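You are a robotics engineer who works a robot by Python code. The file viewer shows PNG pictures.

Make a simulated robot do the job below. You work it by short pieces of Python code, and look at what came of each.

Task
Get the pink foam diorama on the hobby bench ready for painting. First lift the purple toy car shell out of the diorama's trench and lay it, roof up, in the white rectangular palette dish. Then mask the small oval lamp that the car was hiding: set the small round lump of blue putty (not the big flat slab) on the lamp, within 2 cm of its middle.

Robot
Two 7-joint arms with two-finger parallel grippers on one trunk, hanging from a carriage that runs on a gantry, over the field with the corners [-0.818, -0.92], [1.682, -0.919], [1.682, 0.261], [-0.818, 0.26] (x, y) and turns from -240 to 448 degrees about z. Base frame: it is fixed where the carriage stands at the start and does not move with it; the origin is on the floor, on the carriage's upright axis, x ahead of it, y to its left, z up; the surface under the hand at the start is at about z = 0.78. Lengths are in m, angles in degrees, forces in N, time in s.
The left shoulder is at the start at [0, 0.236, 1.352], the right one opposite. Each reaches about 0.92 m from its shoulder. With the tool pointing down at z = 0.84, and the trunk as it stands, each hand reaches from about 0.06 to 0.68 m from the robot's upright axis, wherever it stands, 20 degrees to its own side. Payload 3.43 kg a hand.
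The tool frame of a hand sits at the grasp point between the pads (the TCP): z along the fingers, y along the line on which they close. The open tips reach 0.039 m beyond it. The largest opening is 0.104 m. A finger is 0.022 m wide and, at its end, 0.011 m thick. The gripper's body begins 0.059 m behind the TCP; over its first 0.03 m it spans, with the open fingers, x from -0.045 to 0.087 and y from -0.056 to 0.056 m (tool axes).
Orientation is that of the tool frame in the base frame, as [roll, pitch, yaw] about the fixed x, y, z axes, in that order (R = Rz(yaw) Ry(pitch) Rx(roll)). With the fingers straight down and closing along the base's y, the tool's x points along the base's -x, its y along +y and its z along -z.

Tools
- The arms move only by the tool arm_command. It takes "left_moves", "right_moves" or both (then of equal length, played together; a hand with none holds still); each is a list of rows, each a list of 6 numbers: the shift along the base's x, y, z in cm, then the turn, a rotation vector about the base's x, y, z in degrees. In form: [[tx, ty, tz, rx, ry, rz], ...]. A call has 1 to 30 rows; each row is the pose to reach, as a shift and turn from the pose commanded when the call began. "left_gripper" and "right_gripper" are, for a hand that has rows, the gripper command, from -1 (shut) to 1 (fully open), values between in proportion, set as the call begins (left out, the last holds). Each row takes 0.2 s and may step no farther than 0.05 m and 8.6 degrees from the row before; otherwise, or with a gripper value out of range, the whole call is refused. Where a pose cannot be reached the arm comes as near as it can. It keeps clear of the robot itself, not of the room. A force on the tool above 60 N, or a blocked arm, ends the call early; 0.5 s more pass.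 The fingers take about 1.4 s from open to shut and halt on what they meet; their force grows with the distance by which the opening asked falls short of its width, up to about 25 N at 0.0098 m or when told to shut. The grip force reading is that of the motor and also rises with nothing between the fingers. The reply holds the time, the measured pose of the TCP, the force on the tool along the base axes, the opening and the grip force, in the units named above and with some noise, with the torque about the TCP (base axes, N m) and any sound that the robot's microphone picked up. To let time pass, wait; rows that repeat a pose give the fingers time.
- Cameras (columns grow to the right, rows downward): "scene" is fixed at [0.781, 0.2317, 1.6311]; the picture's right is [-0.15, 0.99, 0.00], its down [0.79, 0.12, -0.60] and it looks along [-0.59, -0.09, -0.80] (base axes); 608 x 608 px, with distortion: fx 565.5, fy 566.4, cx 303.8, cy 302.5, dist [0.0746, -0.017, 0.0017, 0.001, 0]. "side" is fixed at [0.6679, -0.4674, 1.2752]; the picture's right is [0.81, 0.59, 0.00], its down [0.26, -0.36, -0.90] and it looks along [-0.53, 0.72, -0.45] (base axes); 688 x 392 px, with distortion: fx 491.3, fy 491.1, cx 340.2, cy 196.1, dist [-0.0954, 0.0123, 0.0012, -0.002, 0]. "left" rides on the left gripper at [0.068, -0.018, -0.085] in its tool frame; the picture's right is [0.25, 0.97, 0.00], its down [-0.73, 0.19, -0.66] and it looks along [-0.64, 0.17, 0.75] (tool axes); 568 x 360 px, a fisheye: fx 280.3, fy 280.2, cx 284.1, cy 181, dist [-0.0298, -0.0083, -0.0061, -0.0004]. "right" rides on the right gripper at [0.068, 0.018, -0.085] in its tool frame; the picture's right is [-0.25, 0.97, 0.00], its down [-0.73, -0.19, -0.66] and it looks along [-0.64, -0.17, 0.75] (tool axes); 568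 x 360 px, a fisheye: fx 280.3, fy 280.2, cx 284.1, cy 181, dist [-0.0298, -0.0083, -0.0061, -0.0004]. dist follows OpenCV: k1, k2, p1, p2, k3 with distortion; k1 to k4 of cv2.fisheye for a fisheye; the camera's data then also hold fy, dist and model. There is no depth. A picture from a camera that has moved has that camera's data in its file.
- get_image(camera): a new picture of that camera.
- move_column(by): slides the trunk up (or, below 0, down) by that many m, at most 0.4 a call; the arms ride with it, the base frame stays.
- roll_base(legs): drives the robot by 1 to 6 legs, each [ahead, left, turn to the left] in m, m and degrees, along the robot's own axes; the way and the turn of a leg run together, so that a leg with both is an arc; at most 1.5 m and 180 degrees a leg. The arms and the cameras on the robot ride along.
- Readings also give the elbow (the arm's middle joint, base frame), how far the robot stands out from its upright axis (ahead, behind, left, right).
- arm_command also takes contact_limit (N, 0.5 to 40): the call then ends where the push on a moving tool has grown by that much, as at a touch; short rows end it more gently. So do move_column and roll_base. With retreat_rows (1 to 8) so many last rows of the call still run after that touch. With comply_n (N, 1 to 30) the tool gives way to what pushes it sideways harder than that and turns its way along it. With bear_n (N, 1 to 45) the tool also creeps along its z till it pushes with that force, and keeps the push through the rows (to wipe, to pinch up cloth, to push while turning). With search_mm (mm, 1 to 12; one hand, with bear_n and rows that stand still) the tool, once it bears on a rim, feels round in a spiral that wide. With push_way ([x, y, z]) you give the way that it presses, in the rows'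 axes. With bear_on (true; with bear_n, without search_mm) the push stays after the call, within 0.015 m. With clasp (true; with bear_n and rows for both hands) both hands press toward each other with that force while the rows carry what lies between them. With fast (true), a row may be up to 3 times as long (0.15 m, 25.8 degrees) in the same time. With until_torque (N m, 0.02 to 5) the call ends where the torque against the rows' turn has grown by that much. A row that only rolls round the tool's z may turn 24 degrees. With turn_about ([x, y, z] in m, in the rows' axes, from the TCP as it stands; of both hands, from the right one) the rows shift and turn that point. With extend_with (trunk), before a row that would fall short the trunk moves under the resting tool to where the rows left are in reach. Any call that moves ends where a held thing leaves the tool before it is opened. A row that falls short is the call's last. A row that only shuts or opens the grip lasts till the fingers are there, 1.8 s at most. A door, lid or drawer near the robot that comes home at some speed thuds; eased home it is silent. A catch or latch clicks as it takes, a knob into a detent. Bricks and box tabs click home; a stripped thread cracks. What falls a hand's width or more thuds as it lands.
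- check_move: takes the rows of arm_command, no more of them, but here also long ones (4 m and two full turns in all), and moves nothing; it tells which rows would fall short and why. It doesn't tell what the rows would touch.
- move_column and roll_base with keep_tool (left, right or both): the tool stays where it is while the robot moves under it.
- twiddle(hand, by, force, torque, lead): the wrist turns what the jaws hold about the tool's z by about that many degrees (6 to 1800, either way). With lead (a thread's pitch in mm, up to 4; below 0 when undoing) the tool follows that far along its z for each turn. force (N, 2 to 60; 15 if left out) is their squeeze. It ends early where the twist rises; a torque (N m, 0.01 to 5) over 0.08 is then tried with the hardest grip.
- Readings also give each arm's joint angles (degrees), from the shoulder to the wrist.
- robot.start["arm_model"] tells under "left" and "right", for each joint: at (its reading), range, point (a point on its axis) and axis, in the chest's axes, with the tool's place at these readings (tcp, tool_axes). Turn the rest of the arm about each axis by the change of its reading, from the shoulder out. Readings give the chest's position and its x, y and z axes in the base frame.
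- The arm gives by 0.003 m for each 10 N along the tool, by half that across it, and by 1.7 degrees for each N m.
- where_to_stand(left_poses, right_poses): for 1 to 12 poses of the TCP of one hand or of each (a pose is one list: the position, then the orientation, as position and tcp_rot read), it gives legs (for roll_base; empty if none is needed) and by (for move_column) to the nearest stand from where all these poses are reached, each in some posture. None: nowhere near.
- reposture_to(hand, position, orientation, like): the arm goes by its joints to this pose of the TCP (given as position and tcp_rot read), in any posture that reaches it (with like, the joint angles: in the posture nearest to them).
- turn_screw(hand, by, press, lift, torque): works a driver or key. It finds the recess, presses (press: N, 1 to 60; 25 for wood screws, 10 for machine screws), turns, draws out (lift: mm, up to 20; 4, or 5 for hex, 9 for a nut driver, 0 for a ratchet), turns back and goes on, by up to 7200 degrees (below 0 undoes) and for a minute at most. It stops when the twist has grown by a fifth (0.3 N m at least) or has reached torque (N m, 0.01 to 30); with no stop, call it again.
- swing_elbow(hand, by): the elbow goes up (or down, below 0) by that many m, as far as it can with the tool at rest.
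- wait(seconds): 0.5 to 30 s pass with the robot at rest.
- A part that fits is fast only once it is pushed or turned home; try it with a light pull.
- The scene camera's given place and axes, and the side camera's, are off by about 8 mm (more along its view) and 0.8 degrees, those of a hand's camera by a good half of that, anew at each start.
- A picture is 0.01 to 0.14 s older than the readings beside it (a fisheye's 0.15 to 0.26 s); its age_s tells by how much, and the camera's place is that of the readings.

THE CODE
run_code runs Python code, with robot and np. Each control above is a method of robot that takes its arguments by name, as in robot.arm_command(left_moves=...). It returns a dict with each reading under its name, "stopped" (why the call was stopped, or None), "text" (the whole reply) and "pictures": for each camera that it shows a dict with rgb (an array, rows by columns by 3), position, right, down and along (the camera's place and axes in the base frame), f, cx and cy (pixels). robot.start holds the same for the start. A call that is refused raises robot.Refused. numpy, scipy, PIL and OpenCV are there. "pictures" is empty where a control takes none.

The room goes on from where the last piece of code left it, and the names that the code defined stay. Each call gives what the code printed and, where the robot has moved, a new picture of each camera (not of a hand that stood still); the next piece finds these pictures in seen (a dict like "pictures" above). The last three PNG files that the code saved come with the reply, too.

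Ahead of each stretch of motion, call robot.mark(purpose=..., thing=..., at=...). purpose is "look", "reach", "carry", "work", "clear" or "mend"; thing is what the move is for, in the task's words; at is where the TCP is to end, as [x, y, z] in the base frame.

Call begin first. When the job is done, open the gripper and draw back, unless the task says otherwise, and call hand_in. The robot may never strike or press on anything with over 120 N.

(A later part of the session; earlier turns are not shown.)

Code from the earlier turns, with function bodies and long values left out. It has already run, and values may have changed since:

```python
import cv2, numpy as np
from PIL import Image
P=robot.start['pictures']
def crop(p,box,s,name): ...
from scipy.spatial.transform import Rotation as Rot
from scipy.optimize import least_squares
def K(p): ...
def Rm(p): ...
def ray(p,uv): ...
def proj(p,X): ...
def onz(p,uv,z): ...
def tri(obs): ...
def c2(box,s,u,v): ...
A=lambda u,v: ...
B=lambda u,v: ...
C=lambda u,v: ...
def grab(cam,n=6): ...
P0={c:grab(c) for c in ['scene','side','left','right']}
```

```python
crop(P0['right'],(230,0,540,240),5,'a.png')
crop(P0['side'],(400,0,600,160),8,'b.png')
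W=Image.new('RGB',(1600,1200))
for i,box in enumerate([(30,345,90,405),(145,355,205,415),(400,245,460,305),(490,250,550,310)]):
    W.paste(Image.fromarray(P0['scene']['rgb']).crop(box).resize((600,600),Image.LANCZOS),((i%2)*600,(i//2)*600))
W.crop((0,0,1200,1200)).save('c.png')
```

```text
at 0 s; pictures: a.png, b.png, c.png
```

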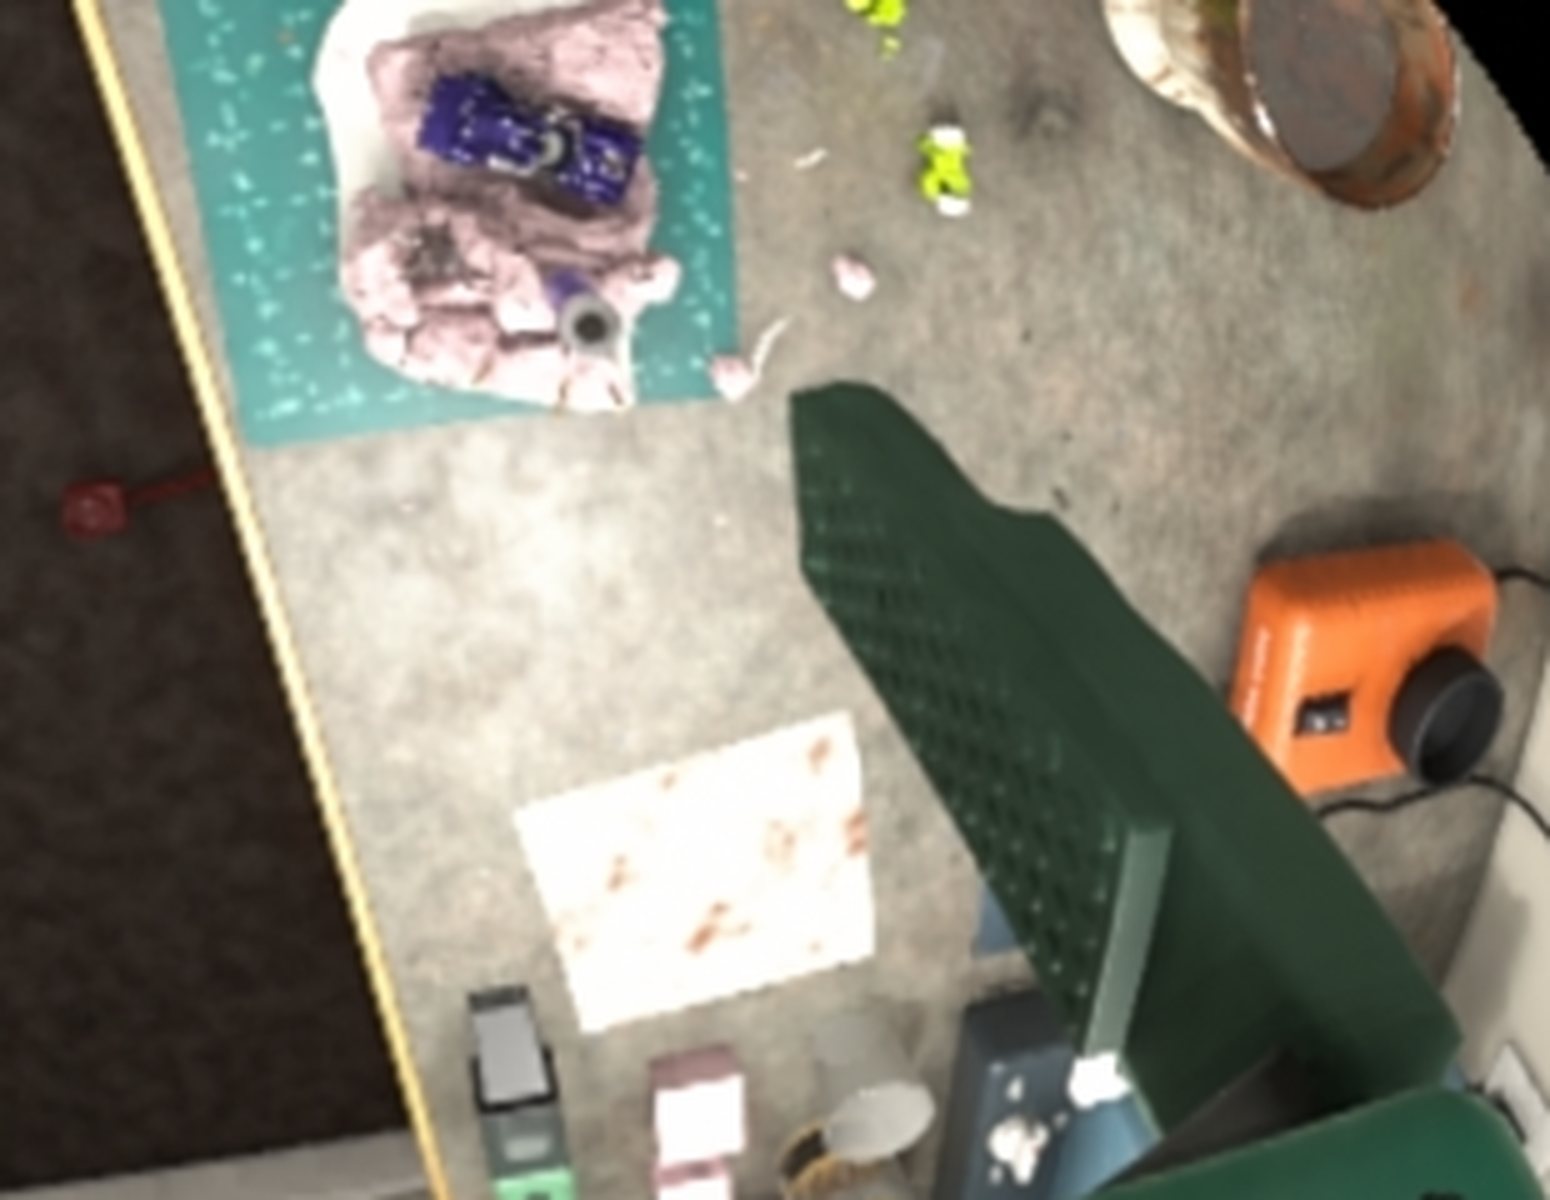

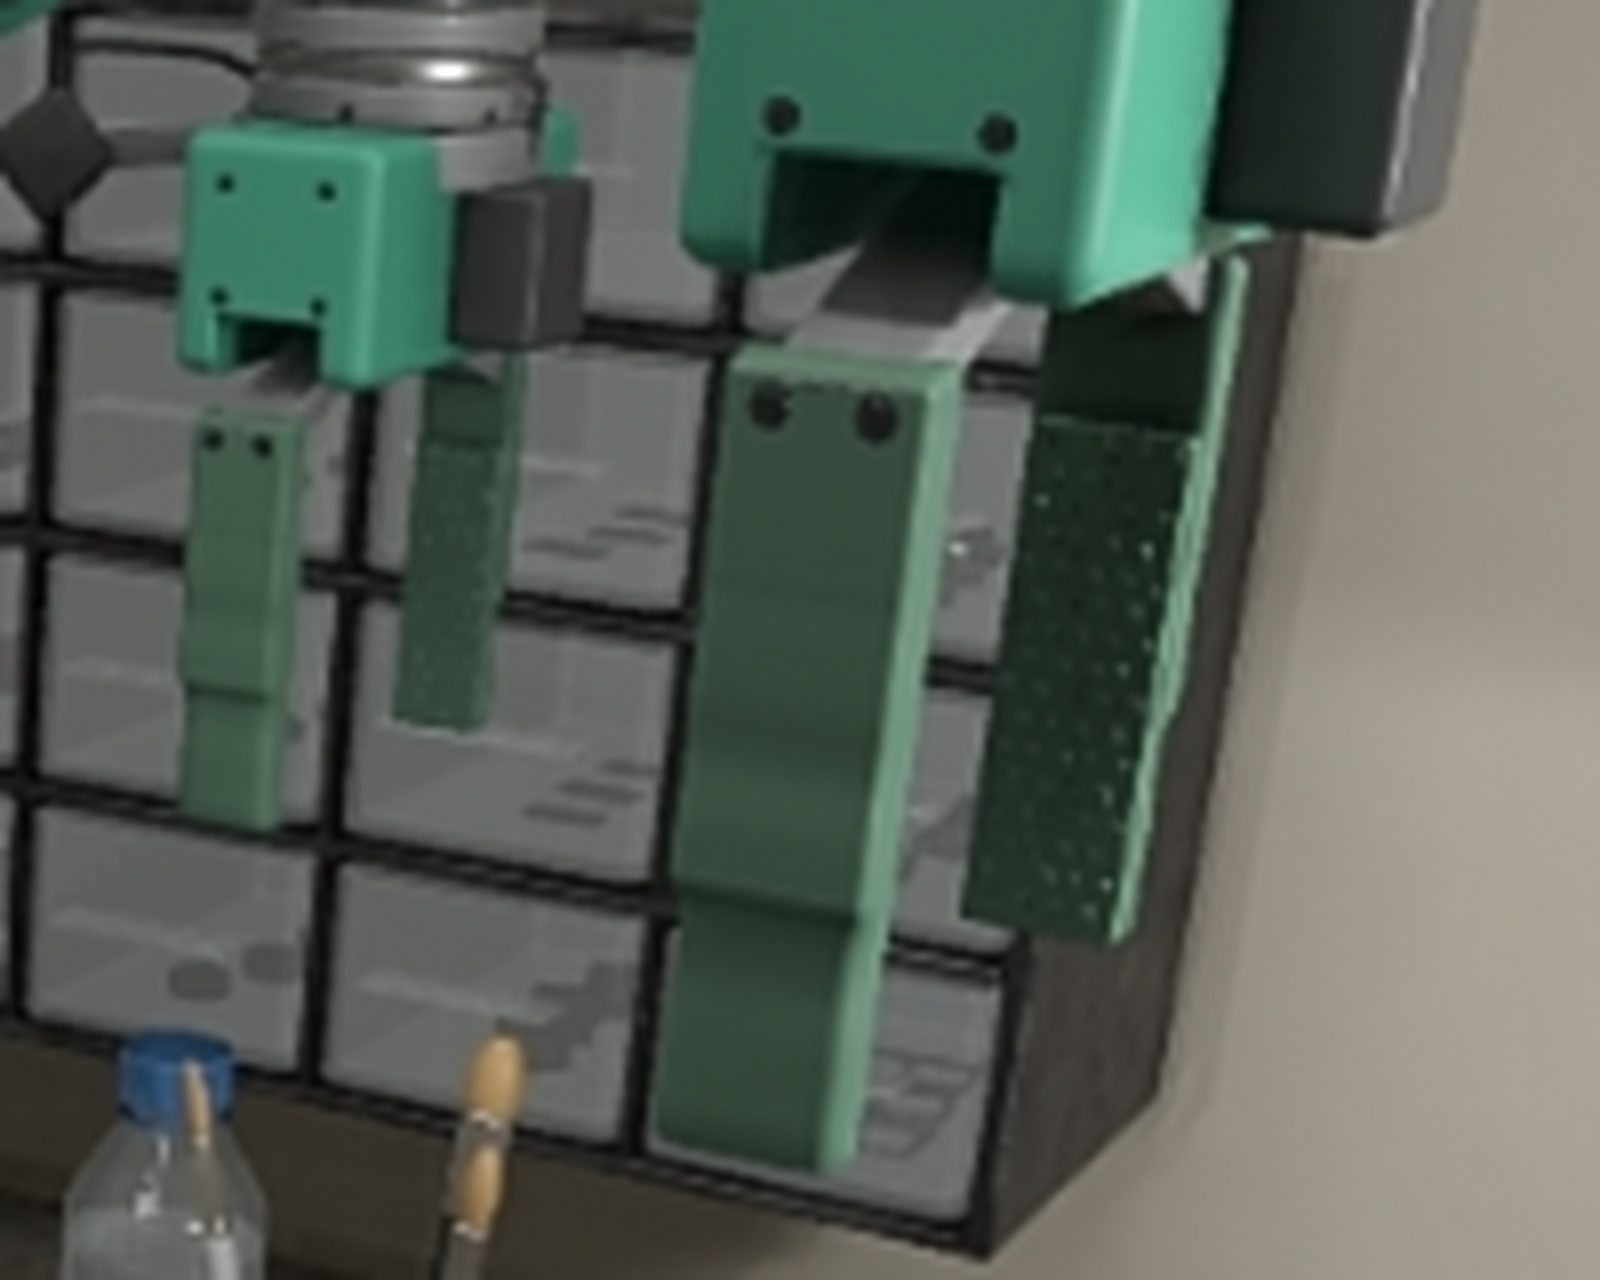

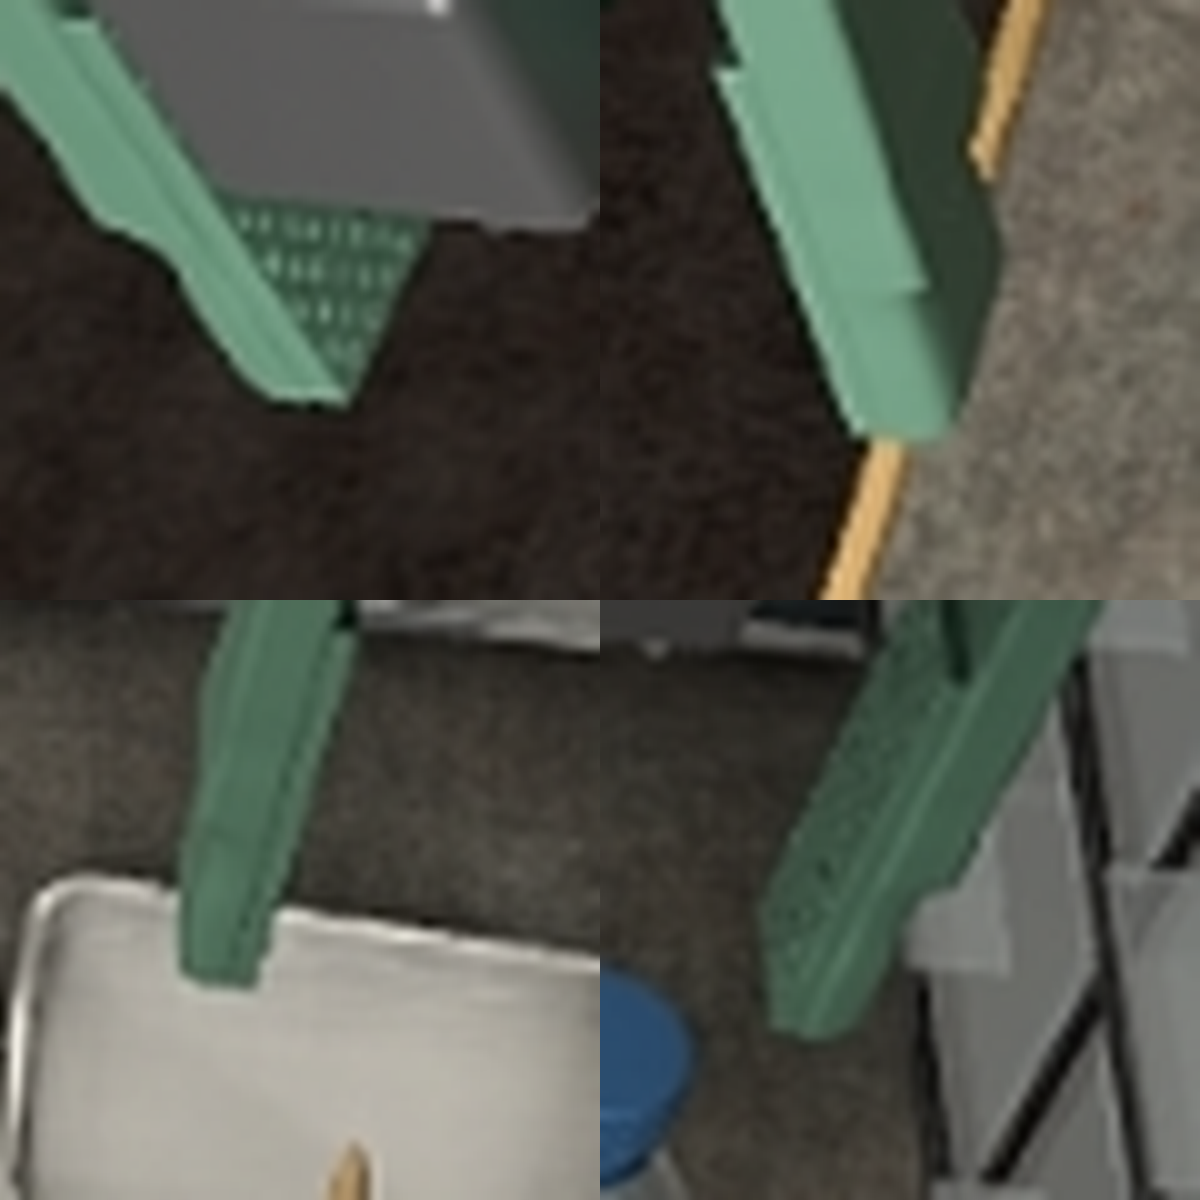

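```python
S=lambda u,v:('scene',P0['scene'],c2((0,150),3,u,v))
D=lambda u,v:('side',P0['side'],c2((60,0),3,u,v))
L=lambda u,v:('left',P0['left'],c2((0,0),4,u,v))
R_=lambda u,v:('right',P0['right'],c2((230,0),5,u,v))
pts=[ # name, z offset from table or None, obs
('p1',0.0005,[S(660,344),D(503,805)]),('p2',0.0005,[S(953,361),D(699,671)]),
('p3',0.0005,[S(936,626),D(957,758),L(565,31)]),('p4',0.0005,[S(610,605),D(782,923),L(217,88)]),
('w1',0.001,[S(853,726),D(1026,823),L(466,206)]),('w2',0.001,[S(917,865),D(1183,830)]),
('s1',0,[S(1157,756),D(1147,702),L(878,233)]),('s2',0,[S(1460,711),L(1378,206)]),
('s3',0,[S(1503,770),L(1402,301)]),('s4',0,[S(1561,932),L(1372,516)]),('s5',0,[S(714,176),D(343,720)]),
('putty',None,[S(924,278),D(603,653)]),('can',None,[S(1027,75),D(595,428)]),
('wcap',None,[S(1085,846),D(1281,649),L(671,577)]),('bcap',None,[S(1465,432),D(1086,395),L(1500,32)]),
('jar',None,[S(1054,570),D(1003,634)]),('pin',None,[S(801,790),D(1099,833),L(397,354)]),
('chunk',None,[S(876,1304),D(1554,950),L(597,766),R_(853,276)]),
('tube',None,[S(620,1141),D(1476,905),R_(591,326)]),('osp',0.002,[S(564,990),D(1203,1065),R_(286,37)]),
('sliver',0.001,[S(871,1194),R_(811,158),L(573,691)]),('gbit',0.001,[S(957,1116),D(1409,873),R_(888,45),L(640,636)]),
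('s6',0,[D(1720,1102),R_(720,520)]),('s7',0,[D(1790,940),R_(1060,497)]),
('tip',None,[S(816,1327),D(1566,989),R_(788,318)]),('pp',0.0005,[L(620,970),R_(848,710)]),
]
st=robot.start
def T(r,h): return np.array(r[h+'_position']),Rot.from_euler('xyz',r[h+'_tcp_rot'],degrees=True).as_matrix()
def tp(r,h,v): p,R=T(r,h); return p+R@np.array(v)
known=[]
def kn(cam,box,s,u,v,h,vec,r=st,PP=P0): known.append((cam,PP[cam],c2(box,s,u,v),tp(r,h,vec)))
kn('scene',(30,345),10,348,407,'right',(-.011,-.052,.039));kn('scene',(145,355),10,252,435,'right',(-.011,.052,.039))
kn('scene',(400,245),10,258,390,'left',(-.011,-.052,.039));kn('scene',(490,250),10,172,430,'left',(-.011,.052,.039))
kn('side',(400,0),8,962,915,'right',(.011,.052,.039));kn('side',(400,0),8,1113,942,'right',(-.011,.052,.039));kn('side',(400,0),8,853,1160,'right',(-.011,-.052,.039))
kn('side',(400,0),8,393,718,'left',(.011,.052,.039));kn('side',(400,0),8,480,732,'left',(-.011,.052,.039));kn('side',(400,0),8,283,825,'left',(-.011,-.052,.039))
kn('right',(230,0),5,790,397,'right',(.011,.052,.039));kn('right',(230,0),5,803,570,'right',(-.011,.052,.039))
kn('right',(0,0),1,188,125,'right',(.011,-.052,.039));kn('right',(0,0),1,202,156,'right',(-.011,-.052,.039))
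kn('left',(0,0),4,698,314,'left',(.011,-.052,.039));kn('left',(0,0),4,690,465,'left',(-.011,-.052,.039))
kn('left',(0,0),4,1513,497,'left',(.011,.052,.039));kn('left',(0,0),4,1447,625,'left',(-.011,.052,.039))
cams=['scene','side','left','right']
def corr(p,d):
    q=dict(p);R=Rm(p);q['position']=p['position']+R.T@d[:3]
    R2=Rot.from_rotvec(d[3:]).as_matrix()@R;q['right'],q['down'],q['along']=R2;return q
def solve(pts,known,verbose=True):
    X0=[tri([(p,uv) for c,p,uv in o])[0] for n,z,o in pts]
    x0=np.r_[np.zeros(24),0.78,np.ravel(X0)]
    def res(x,show=False):
        d={c:x[6*i:6*i+6] for i,c in enumerate(cams)};r=[]
        cache={}
        def cp(c,p):
            if id(p) not in cache: cache[id(p)]=corr(p,d[c])
            return cache[id(p)]
        for c in cams:
            k=1 if c in('scene','side') else .55
            r+=list(d[c][:3]/(0.006*k))+list(d[c][3:]/np.radians(.6*k))
        r.append((x[24]-.78)/.005)
        for i,(n,z,o) in enumerate(pts):
            X=x[25+3*i:28+3*i];e=[]
            for c,p,uv in o: e+=list((proj(cp(c,p),X)[0]-uv))
            r+=list(np.array(e)/.5)
            if z is not None: r.append((X[2]-x[24]-z)/.001)
            if show: print(n,X,np.round(e,1))
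        for c,p,uv,X in known:
            e=proj(cp(c,p),X)[0]-uv; dist=np.linalg.norm(X-p['position'])
            r+=list(e/np.hypot(.5,.001*p['f']/dist))
            if show: print(c,np.round(e,1))
        return np.array(r)
    s=least_squares(res,x0,loss='soft_l1',x_scale=0.01)
    if verbose: res(s.x,True)
    return {c:s.x[6*i:6*i+6] for i,c in enumerate(cams)},s.x[24]
DC,ZT=solve(pts,known)
print(DC,ZT)
```

```text
p1 [ 0.0837 -0.0161  0.781 ] [ 0.1  0.  -0.1  0.2]
p2 [0.0697 0.1734 0.7805] [-0.1 -0.2  0.2  0. ]
p3 [0.2692 0.1875 0.78  ] [-0.1 -0.   0.3 -0.2 -0.2 -0.2]
p4 [ 0.2818 -0.001   0.7805] [-0.1 -0.   0.4  0.  -0.3 -0.5]
w1 [0.3399 0.1502 0.7814] [-0.1 -0.1  0.3  0.1  0.  -0.2]
w2 [0.4154 0.1961 0.7816] [ 0.1  0.3 -0.3  0.1]
s1 [0.3338 0.3173 0.7801] [-0.1  0.1 -0.1 -0.1  0.   0.1]
s2 [0.2815 0.4816 0.7801] [-0.1 -0.   0.1  0.1]
s3 [0.3136 0.5024 0.7795] [-0.1 -0.4  0.1  0.4]
s4 [0.4018 0.5235 0.78  ] [-0.1 -0.   0.1  0.1]
s5 [-0.0741 -0.013   0.7804] [ 0.1  0.2 -0.2  0. ]
putty [0.0055 0.1461 0.7857] [ 0.  0. -0. -0.]
can [-0.0434  0.2013  0.9238] [ 0.   0.1 -0.1 -0.1]
wcap [0.4315 0.2768 0.8682] [ 0.  -0.5  0.3  0.4  0.   0.1]
bcap [0.2069 0.4506 0.9304] [ 0.8  0.2  0.4 -0.3 -0.3 -0.4]
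jar [0.2597 0.2505 0.8366] [ 0.   0.4 -0.3 -0.3]
pin [0.3939 0.1318 0.808 ] [-0.  -0.2  0.2  0.1  0.  -0. ]
chunk [0.6199 0.2049 0.786 ] [ 0.2 -0.2  0.   0.2  0.   0.1 -0.1  0.3]
tube [0.5922 0.0933 0.8754] [-0.1  0.3 -0.4 -0.1  0.1  0. ]
osp [0.5034 0.0314 0.782 ] [-0.1  0.2  0.1 -0.1 -0.1 -0.2]
sliver [0.5753 0.1956 0.7816] [-0.1 -0.1 -0.2  0.1  0.8 -0. ]
gbit [0.5357 0.2313 0.7813] [ 0.2 -0.1 -0.3  0.5  0.  -0.  -0.   0.7]
s6 [0.711  0.1463 0.7803] [-0.   0.1  0.1 -0. ]
s7 [0.7247 0.295  0.78  ] [-0.  -0.1 -0.   0.1]
tip [0.6323 0.1797 0.7847] [-0.2 -0.1  0.2  0.1  0.3 -0.3]
pp [0.8103 0.1966 0.7805] [-0.2 -0.1  0.2  0.1]
scene [0.3 0.3]
scene [-1.1  0.2]
scene [0.7 0. ]
scene [-0.1 -0.1]
side [-0.8 -0. ]
side [-0.2  0.3]
side [ 0.7 -1.2]
side [-0.2  0.1]
side [-1.  0.]
side [ 0.2 -0.5]
right [-1.5 -1.1]
right [-1.2  2.3]
right [-0.4 -0.8]
right [1.7 0.3]
left [2.5 0.7]
left [2.  1.1]
left [-1.2 -0.4]
left [-0.8 -0.1]
{'scene': array([ 0.0007,  0.0058,  0.0105, -0.    , -0.0171, -0.0021]), 'side': array([-0.001 ,  0.0013, -0.0031, -0.0015,  0.0066,  0.0008]), 'left': array([ 0.0053,  0.0025,  0.0027,  0.0056, -0.0028, -0.0034]), 'right': array([-0.0026,  0.0018,  0.0017,  0.0023, -0.0076, -0.0031])} 0.780129379531138
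at 0 s; pictures: none, as the robot has not moved
```

```python
Q={c:corr(P0[c],DC[c]) for c in cams}
def ortho(p,cx,cy,z,half=0.07,n=700,yaw=0,grid=0.01,gain=1.0,gamma=1.0):
    # picture: right = +y , down = +x (rotated by yaw)
    t=np.linspace(-half,half,n);b,a=np.meshgrid(t,t)
    c,s=np.cos(np.radians(yaw)),np.sin(np.radians(yaw))
    X=np.c_[(cx+a*c-b*s).ravel(),(cy+a*s+b*c).ravel(),np.full(n*n,z)]
    cc=(X-p['position'])@Rm(p).T
    if p['model']=='fisheye':
        r=np.hypot(cc[:,0],cc[:,1]);th=np.arctan2(r,cc[:,2]);k=p['dist']
        td=th*(1+k[0]*th**2+k[1]*th**4+k[2]*th**6+k[3]*th**8);x=cc[:,0]/r*td;y=cc[:,1]/r*td
    else:
        x=cc[:,0]/cc[:,2];y=cc[:,1]/cc[:,2];k=p['dist'];r2=x*x+y*y;f=1+k[0]*r2+k[1]*r2**2
        x,y=x*f+2*k[2]*x*y+k[3]*(r2+2*x*x),y*f+k[2]*(r2+2*y*y)+2*k[3]*x*y
    im=cv2.remap(p['rgb'],(x*p['f']+p['cx']).reshape(n,n).astype('f4'),(y*p['fy']+p['cy']).reshape(n,n).astype('f4'),cv2.INTER_CUBIC)
    im=(np.clip((im/255.*gain),0,1)**gamma*255).astype(np.uint8)
    if grid:
        m=int(half/grid)
        for i in range(-m,m+1):
            for j in range(-m,m+1):
                cv2.circle(im,(int(round((j*grid+half)/2/half*(n-1))),int(round((i*grid+half)/2/half*(n-1)))),2 if i or j else 4,(255,0,0) if (i and j) else (255,255,0),-1)
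    return im
A=lambda u,v:(Q['scene'],c2((140,450),6,u,v))
B=lambda u,v:(Q['side'],c2((450,280),6,u,v))
C=lambda u,v:(Q['right'],c2((270,0),8,u,v))
print('spoiler L',tri([A(350,335),B(290,385),C(350,228)]))
print('spoiler R',tri([A(425,248),B(232,300),C(385,125)]))
print('hood hole',tri([A(583,455),C(660,265)]))
print('roof hole',tri([A(505,410),C(560,235)]))
print('front1',tri([A(572,520),C(668,328),B(512,290)]))
print('front2',tri([A(642,440),C(708,228),B(452,232)]))
crop(P0['scene'],(170,470,270,570),12,'a.png')
im=Image.fromarray((255*(P0['side']['rgb']/255.)**.7).astype(np.uint8)).crop((470,290,580,370)).resize((1320,960),Image.LANCZOS);im.save('b.png')
Image.fromarray(np.hstack([ortho(Q[c],.555,.09,.812,n=640,half=.07,gamma=.75) for c in ['scene','right','side']])).save('c.png')
```

```text
spoiler L (array([0.5439, 0.0609, 0.8021]), [array([0.5, 0.7]), array([ 0.7, -0.6]), array([-1.2, -0.6])])
spoiler R (array([0.5236, 0.0733, 0.8075]), [array([-0.3,  0.5]), array([ 0.4, -0.2]), array([-0.2, -0.7])])
hood hole (array([0.5632, 0.1204, 0.8064]), [array([ 0.1, -0.1]), array([-0.1,  0.1])])
roof hole (array([0.5547, 0.1012, 0.8044]), [array([ 0.9, -0.4]), array([-0.6,  0.5])])
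front1 (array([0.5766, 0.1202, 0.8032]), [array([-0.1,  0.1]), array([-0.2, -0.4]), array([ 0.5, -0.1])])
front2 (array([0.5574, 0.1324, 0.8029]), [array([-0.1, -0. ]), array([ 0. , -0.1]), array([0.1, 0. ])])
at 0 s; pictures: a.png, b.png, c.png
```

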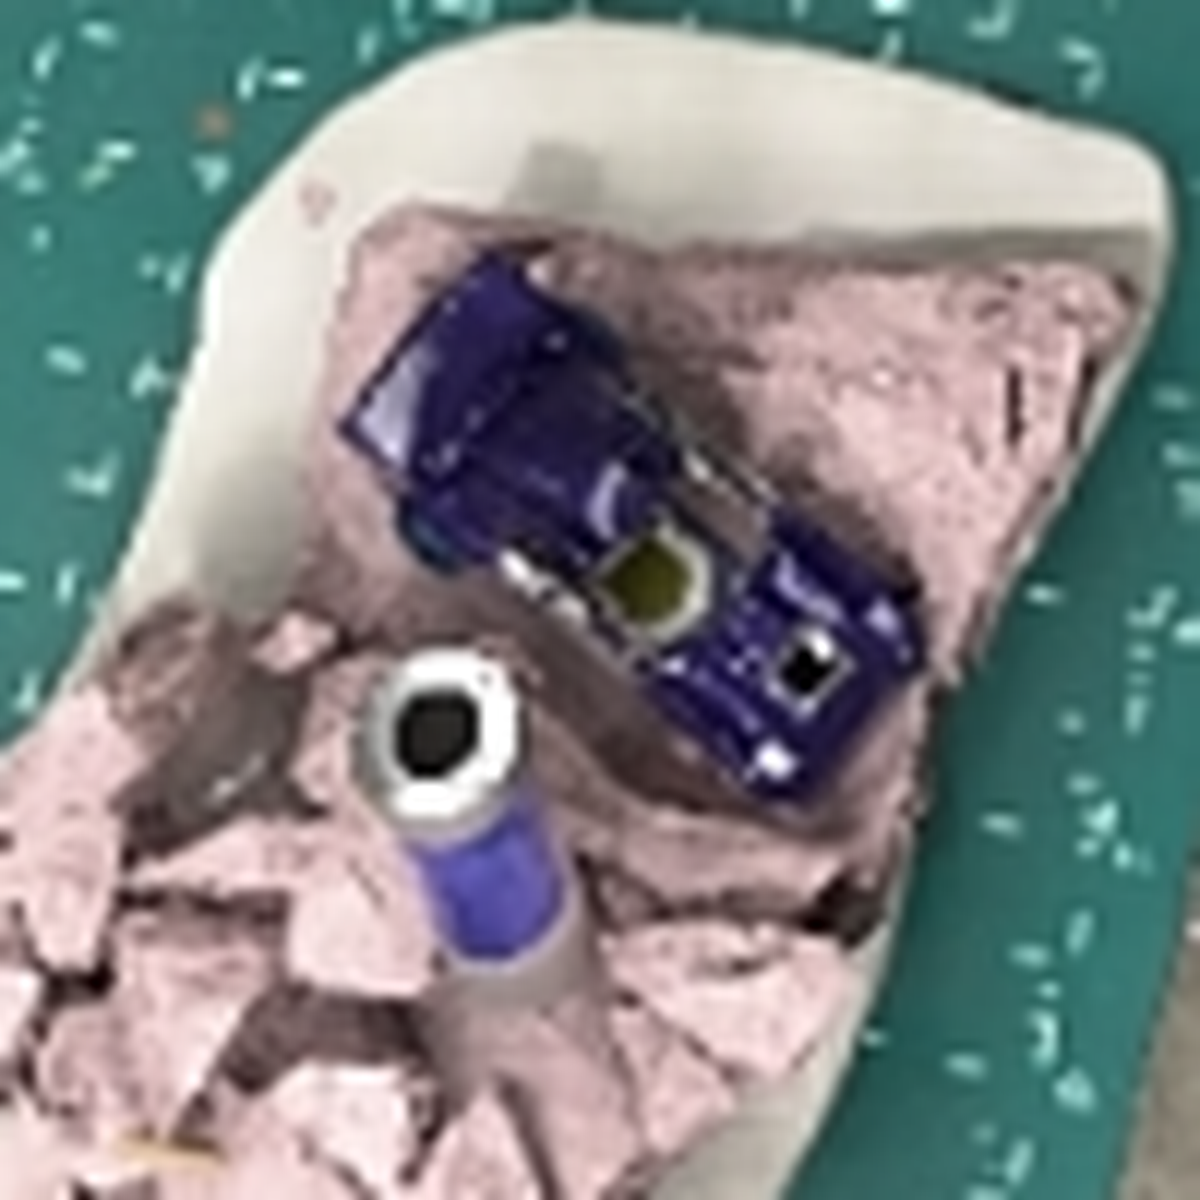

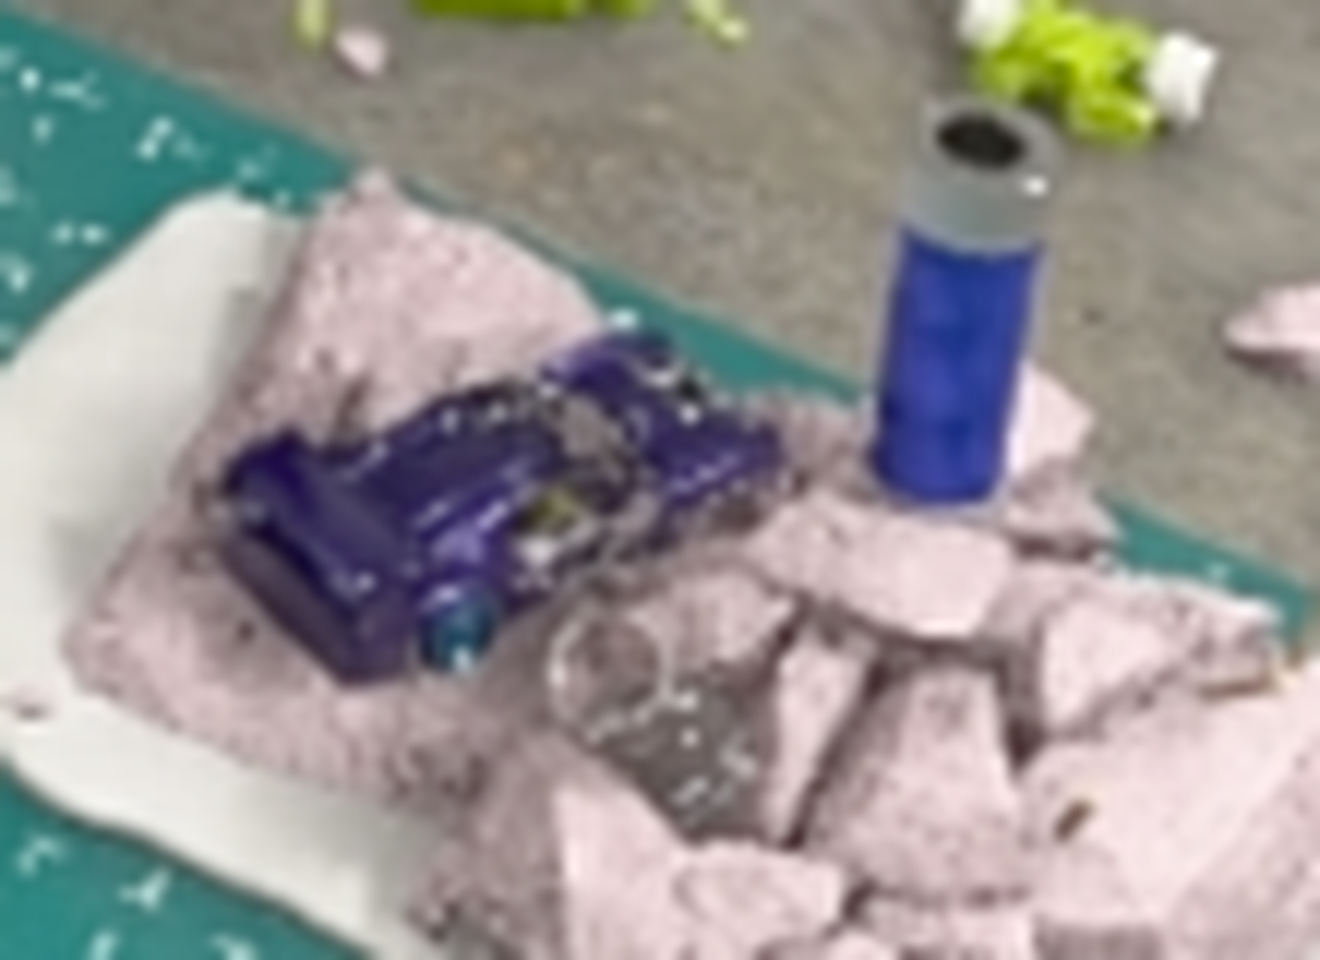

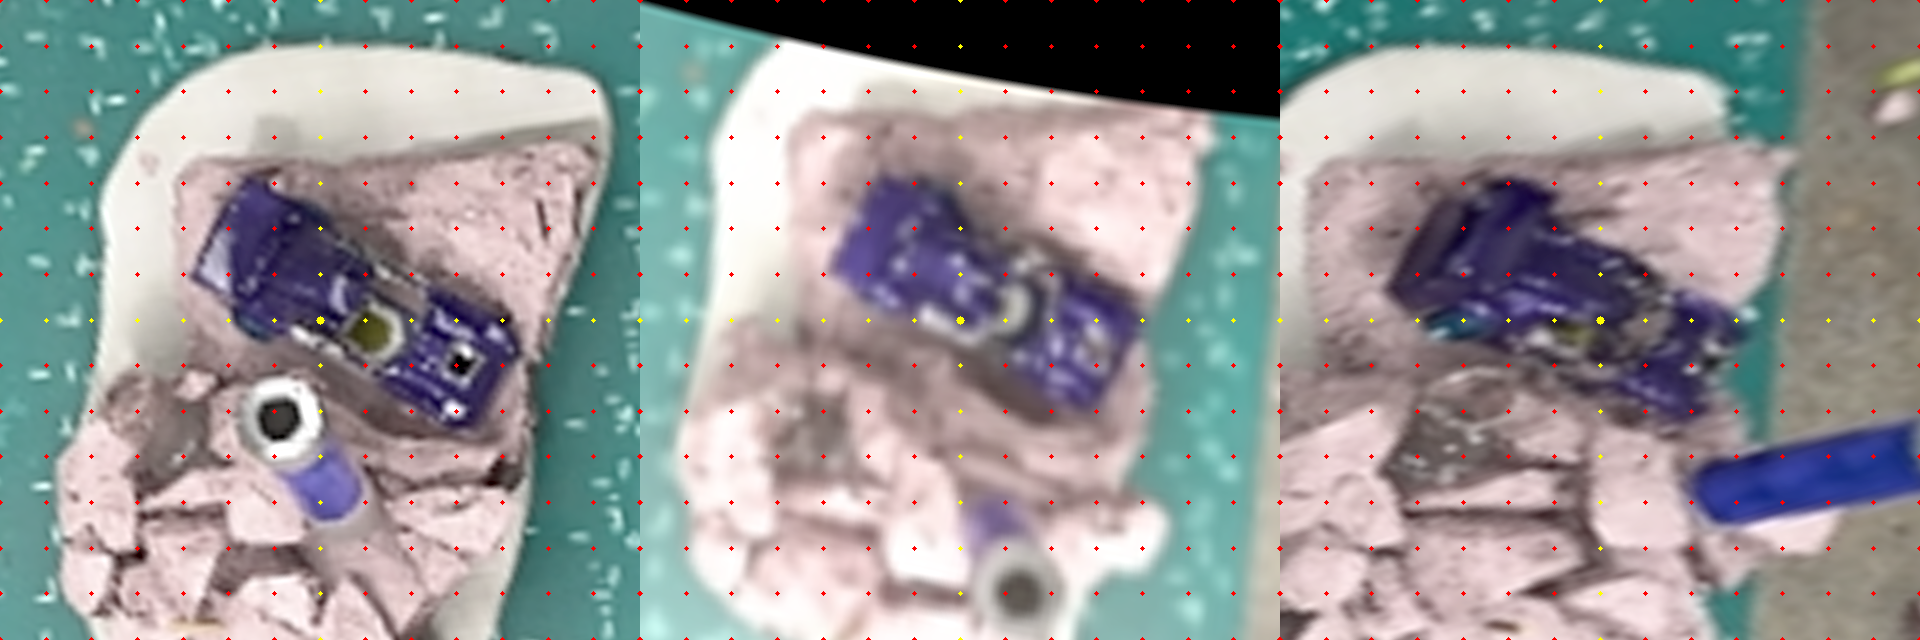

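```python
Sq=lambda u,v:(Q['scene'],c2((0,150),3,u,v)); Dq=lambda u,v:(Q['side'],c2((60,0),3,u,v)); Lq=lambda u,v:(Q['left'],c2((0,0),4,u,v))
a=lambda u,v:(Q['scene'],c2((380,250),6,u,v)); b=lambda u,v:(Q['side'],c2((310,120),6,u,v))
print('stick end',tri([a(560,180),b(360,303)]))
for uv in [(148,138),(112,365),(530,198),(470,405)]: print('dish rim',onz(*a(*uv),0.795))
for uv in [(195,402),(355,320),(535,380),(390,470)]: print('dish rim side',onz(*b(*uv),0.795))
print('brush white',tri([a(333,298),b(683,78),Lq(990,148)]))
print('brush red',tri([a(265,585),b(905,143),Lq(850,530)]))
print('brush black',tri([a(612,512),b(918,58),Lq(1252,497)]))
print('booth low front',tri([Sq(1135,272),Dq(700,565)]))
print('booth knee',tri([Sq(1152,142),Dq(698,430)]))
print('booth top',tri([(Q['scene'],(471,80)),Dq(793,180)]))
print('cab low',tri([Sq(1618,852),Dq(1388,470),Lq(1388,745)]))
a2=lambda u,v:(Q['scene'],c2((170,470),12,u,v)); b2=lambda u,v:(Q['side'],c2((470,290),12,u,v))
print('clear ring',tri([a2(165,665),b2(608,668)]))
print('foam corner',tri([a2(1130,290),b2(372,178)]))
print('foam corner rear',tri([a2(380,225),b2(70,650)]))
print('wheel',tri([a2(425,540),b2(455,630)]))
print('tube blue bottom',tri([a2(500,910),b2(940,475)]))
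def Rz_(yaw): return Rot.from_euler('z',yaw,degrees=True)*Rot.from_euler('xyz',[180,0,180],degrees=True)
def row_to(r,h,pos,Rt):
    p,R=T(r,h); return list((np.array(pos)-p)*100)+list((Rt*Rot.from_matrix(R).inv()).as_rotvec(degrees=True))
for h in ['left','right']:
    for n,pos,yaw in [('car',(.55,.097,.835),61),('dish',(.14,.36,.83),90),('putty',(.0055,.146,.82),0),('putty',(.0055,.146,.82),90)]:
        try: print(h,n,yaw,robot.check_move(**{h+'_moves':[row_to(st,h,pos,Rz_(yaw))]})['text'])
        except Exception as e: print(h,n,e)
Image.fromarray(np.hstack([ortho(Q[c],.14,.37,.795,n=800,half=.10,gamma=.75) for c in ['scene','side']])).save('c.png')
```

```text
stick end (array([0.0638, 0.4663, 0.7954]), [array([-0. , -0.2]), array([0.1, 0.1])])
dish rim [0.0651 0.3388 0.795 ]
dish rim [0.1562 0.3306 0.795 ]
dish rim [0.0727 0.4569 0.795 ]
dish rim [0.1557 0.4363 0.795 ]
dish rim side [0.0646 0.3503 0.795 ]
dish rim side [0.0706 0.4517 0.795 ]
dish rim side [0.1592 0.4448 0.795 ]
dish rim side [0.1564 0.3455 0.795 ]
brush white (array([0.2542, 0.3626, 0.9612]), [array([-0.4,  0.2]), array([ 0. , -0.2]), array([ 0.7, -0.1])])
brush red (array([0.3393, 0.3481, 0.9611]), [array([0.5, 0. ]), array([0. , 0.1]), array([-0.7, -0.2])])
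brush black (array([0.3098, 0.426 , 0.9631]), [array([0. , 0.5]), array([ 0.3, -0.5]), array([-0.4, -1.5])])
booth low front (array([-0.0233,  0.2845,  0.7886]), [array([-0.2, -2.1]), array([1.3, 1.3])])
booth knee (array([-0.0197,  0.2819,  0.9025]), [array([-0.1, -0.4]), array([0.3, 0.3])])
booth top (array([-0.0401,  0.3937,  1.0926]), [array([ 0.7, 22.8]), array([ -8.4, -12.6])])
cab low (array([0.4147, 0.5106, 0.9022]), [array([ 0.5, -0.4]), array([ 0.5, -0.1]), array([-0.6, -0.9])])
clear ring (array([0.575 , 0.0512, 0.8218]), [array([ 0.2, -0.8]), array([0.7, 0.4])])
foam corner (array([0.5141, 0.1484, 0.7984]), [array([-0. ,  0.3]), array([-0.2, -0.1])])
foam corner rear (array([0.5143, 0.0558, 0.7887]), [array([ 0.1, -0.5]), array([0.4, 0.3])])
wheel (array([0.553 , 0.0724, 0.8   ]), [array([ 0. , -0.2]), array([0.2, 0.1])])
tube blue bottom (array([0.597 , 0.0954, 0.8285]), [array([ 0.1, -0.5]), array([0.4, 0.2])])
left car 61 left hand would fall short: row 1 (row 1: joint 7 at its end (1 is at the shoulder); short by 0.152 m and 20.0 degrees; another posture of the arm reaches the last pose; with extend_with the robot looks for a place from which the rows are in reach)
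left dish 90 left hand would fall short: row 1 (row 1: joint 7 at its end (1 is at the shoulder); short by 0.055 m and 17.0 degrees; another posture of the arm reaches the last pose; with extend_with the robot looks for a place from which the rows are in reach)
left putty 0 left hand would fall short: row 1 (row 1: joint 2, 4 at its end (1 is at the shoulder); short by 0.183 m and 0.0 degrees; another posture of the arm reaches the last pose; with extend_with the robot looks for a place from which the rows are in reach)
left putty 90 left hand would fall short: row 1 (row 1: joint 4, 7 at its end (1 is at the shoulder); short by 0.216 m and 44.0 degrees; another posture of the arm reaches the last pose; with extend_with the robot looks for a place from which the rows are in reach)
right car 61 right hand would fall short: row 1 (row 1: the arm is stretched; short by 0.007 m and 1.0 degrees; the last pose is in reach with the trunk moved by -0.05 m; with extend_with the robot looks for a place from which the rows are in reach)
right dish 90 every row is in reach
right putty 0 right hand would fall short: row 1 (row 1: joint 7 at its end (1 is at the shoulder); short by 0.23 m and 0.0 degrees; another posture of the arm reaches the last pose; with extend_with the robot looks for a place from which the rows are in reach)
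right putty 90 every row is in reach
at 0 s; pictures: scene, side, c.png
```

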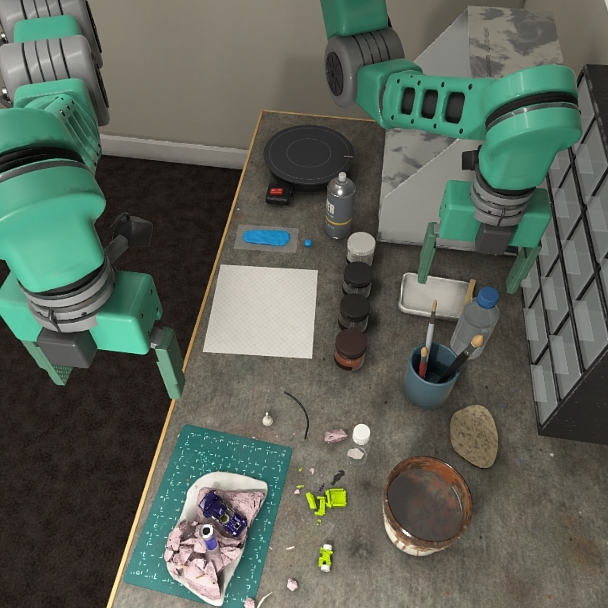

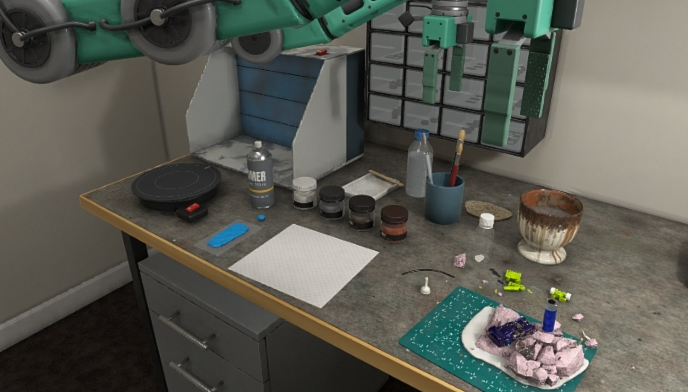

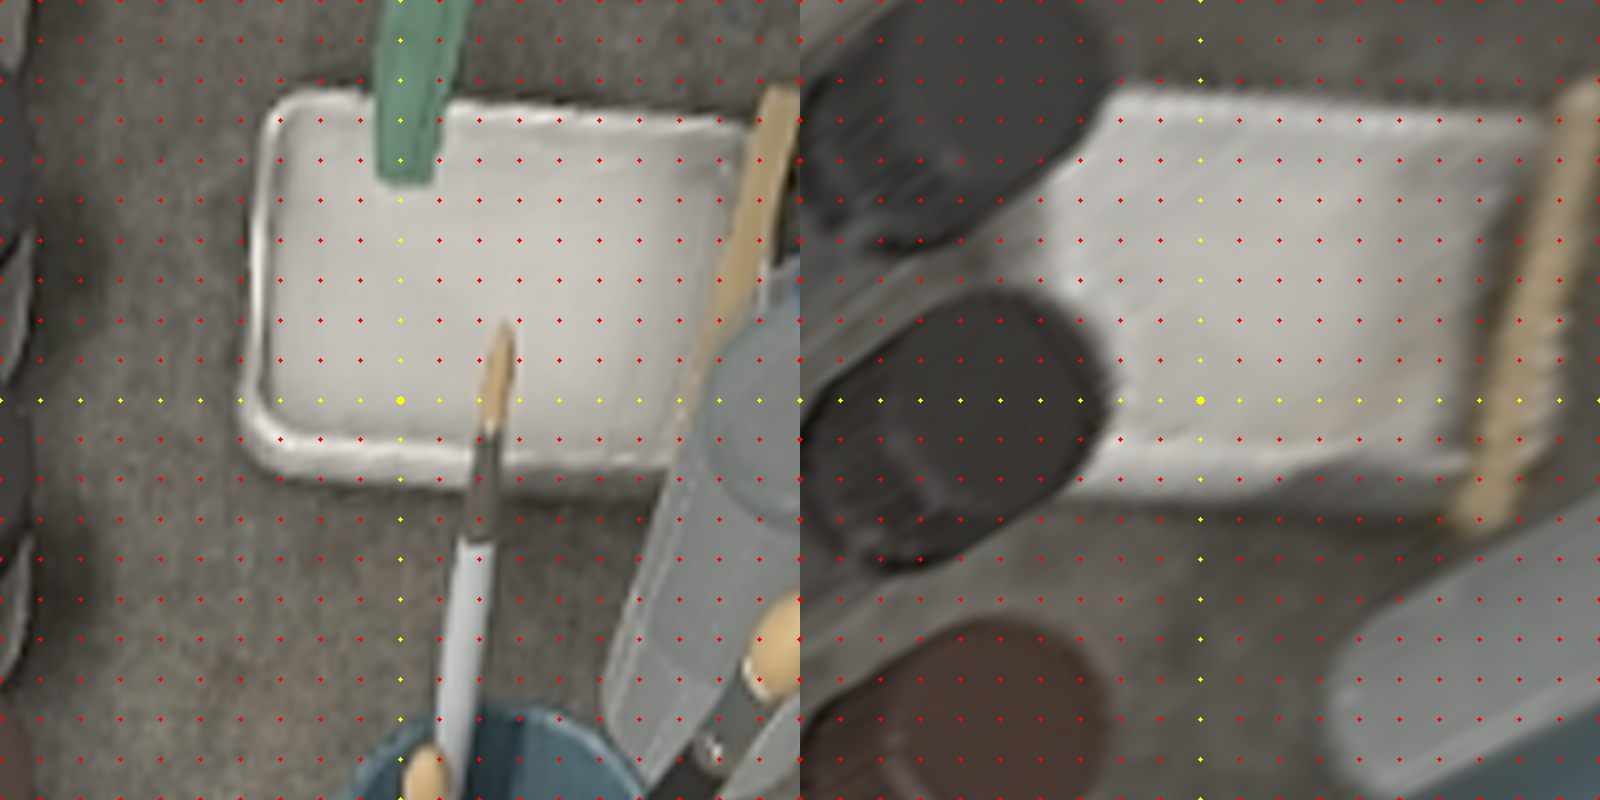

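```python
AM=robot.start['arm_model']
def fk(h,q):
    m=AM[h];Tm=np.eye(4);ps=[]
    for i in range(7):
        p=np.array(m['point'][i]);ax=np.array(m['axis'][i]);ax=ax/np.linalg.norm(ax)
        ps.append((Tm@np.r_[p,1])[:3])
        R=Rot.from_rotvec(ax*np.radians(q[i]-m['at'][i])).as_matrix();M=np.eye(4);M[:3,:3]=R;M[:3,3]=p-R@p;Tm=Tm@M
    return (Tm@np.r_[m['tcp'],1])[:3],Tm[:3,:3]@np.array(m['tool_axes']).T,np.array(ps)
def ik(h,pos,Rt,chest,q0=None):
    m=AM[h];q0=np.array(m['at'] if q0 is None else q0,float);lo,hi=np.array(m['range']).T
    def f(q):
        p,R,_=fk(h,q);return np.r_[(p+chest-pos)*1000,(Rot.from_matrix(R)*Rt.inv()).as_rotvec(degrees=True)*3,(q-q0)*0.003]
    s=least_squares(f,np.clip(q0,lo+.1,hi-.1),bounds=(lo,hi));return s.x,np.abs(s.fun[:6]).max()
def Rt_(yaw,tilt=0): return Rz_(yaw)*Rot.from_euler('y',tilt,degrees=True)   # tilt>0: fingers point toward tool +x
for ch in [(0,-.35),(0,-.30)]:
    chest=np.array([*ch,1.352]);print(ch)
    for n,pos,R in [('car',(.55,.097,.835),Rt_(61)),('carhi',(.55,.097,.95),Rt_(61)),('dish',(.11,.39,.825),Rt_(86)),('dishhi',(.11,.39,.95),Rt_(86)),('putty',(.0055,.146,.82),Rt_(100)),('puttytilt',(.008,.135,.82),Rt_(100,-15)),('puttyhi',(.02,.13,.92),Rt_(100,-15)),('lamp',(.55,.097,.835),Rt_(-29))]:
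        q,e=ik('left',np.array(pos),R,chest);print(n,np.round(q),round(e,2),(fk('left',q)[2]+chest)[[2,3,5]].round(2).tolist())
def pose6(p,R): return list(p)+list(R.as_euler('xyz',degrees=True))
print(robot.where_to_stand(left_poses=[pose6((.55,.097,.835),Rt_(61)),pose6((.11,.39,.825),Rt_(86)),pose6((.008,.135,.82),Rt_(100,-15))])['text'])
```

```text
(0, -0.35)
car [ 23.  41. -13.  61. 147. 112. 172.] 28.53 [[0.1, -0.07, 1.23], [0.2, -0.03, 1.11], [0.54, 0.12, 1.06]]
carhi [ 21.  34.   1.  69. 132. 132. 172.] 0.0 [[0.08, -0.08, 1.22], [0.2, -0.04, 1.11], [0.55, 0.1, 1.16]]
dish [ 78.   3.  36.  49. 146. 107. 154.] 0.0 [[0.0, -0.1, 1.19], [0.03, 0.02, 1.09], [0.11, 0.39, 1.04]]
dishhi [ 78.  -0.  46.  59. 132. 132. 140.] 0.0 [[-0.0, -0.11, 1.19], [0.03, 0.02, 1.11], [0.11, 0.39, 1.16]]
putty [ 89. -56.  50.  92. 147. 104. 159.] 0.0 [[-0.0, -0.25, 1.26], [-0.0, -0.23, 1.1], [0.01, 0.15, 1.03]]
puttytilt [ 85. -54.  26. 114. 152.  83. 172.] 0.0 [[-0.01, -0.25, 1.26], [-0.02, -0.29, 1.1], [0.02, 0.08, 1.03]]
puttyhi [ 81. -66.  39. 123. 145.  98. 169.] 0.0 [[-0.02, -0.26, 1.29], [-0.03, -0.3, 1.12], [0.03, 0.08, 1.13]]
lamp [ 21.  27.  22.  34. 149. 100.  99.] 0.0 [[0.07, -0.09, 1.21], [0.2, -0.04, 1.13], [0.55, 0.1, 1.05]]
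(0, -0.3)
car [ 19.  38. -13.  66. 144. 117. 172.] 33.99 [[0.09, -0.03, 1.22], [0.19, 0.0, 1.09], [0.55, 0.12, 1.06]]
carhi [ 16.  38. -13.  81. 128. 137. 172.] 2.76 [[0.1, -0.04, 1.23], [0.19, -0.01, 1.09], [0.55, 0.1, 1.17]]
dish [ 76. -10.  42.  58. 145. 110. 154.] 0.0 [[-0.01, -0.09, 1.19], [0.02, 0.02, 1.08], [0.11, 0.39, 1.04]]
dishhi [ 76. -13.  52.  68. 129. 136. 139.] 0.0 [[-0.01, -0.1, 1.19], [0.02, 0.03, 1.09], [0.11, 0.39, 1.16]]
putty [ 89. -66.  49. 100. 149.  99. 161.] 0.0 [[-0.0, -0.21, 1.29], [-0.0, -0.22, 1.12], [0.01, 0.15, 1.03]]
puttytilt [ 85. -43. -13. 139. 153.  81. 172.] 2.04 [[-0.01, -0.17, 1.23], [-0.02, -0.29, 1.11], [0.01, 0.08, 1.03]]
puttyhi [ 78. -55.   3. 147. 145.  98. 172.] 0.23 [[-0.03, -0.19, 1.26], [-0.05, -0.29, 1.13], [0.03, 0.08, 1.13]]
lamp [ 16.  20.  27.  38. 148. 103. 103.] 0.0 [[0.05, -0.05, 1.2], [0.19, -0.01, 1.12], [0.55, 0.1, 1.05]]
legs: [[0.0, 0.0, -15.0]]
by: -0.1
at 0 s; pictures: scene, side
```

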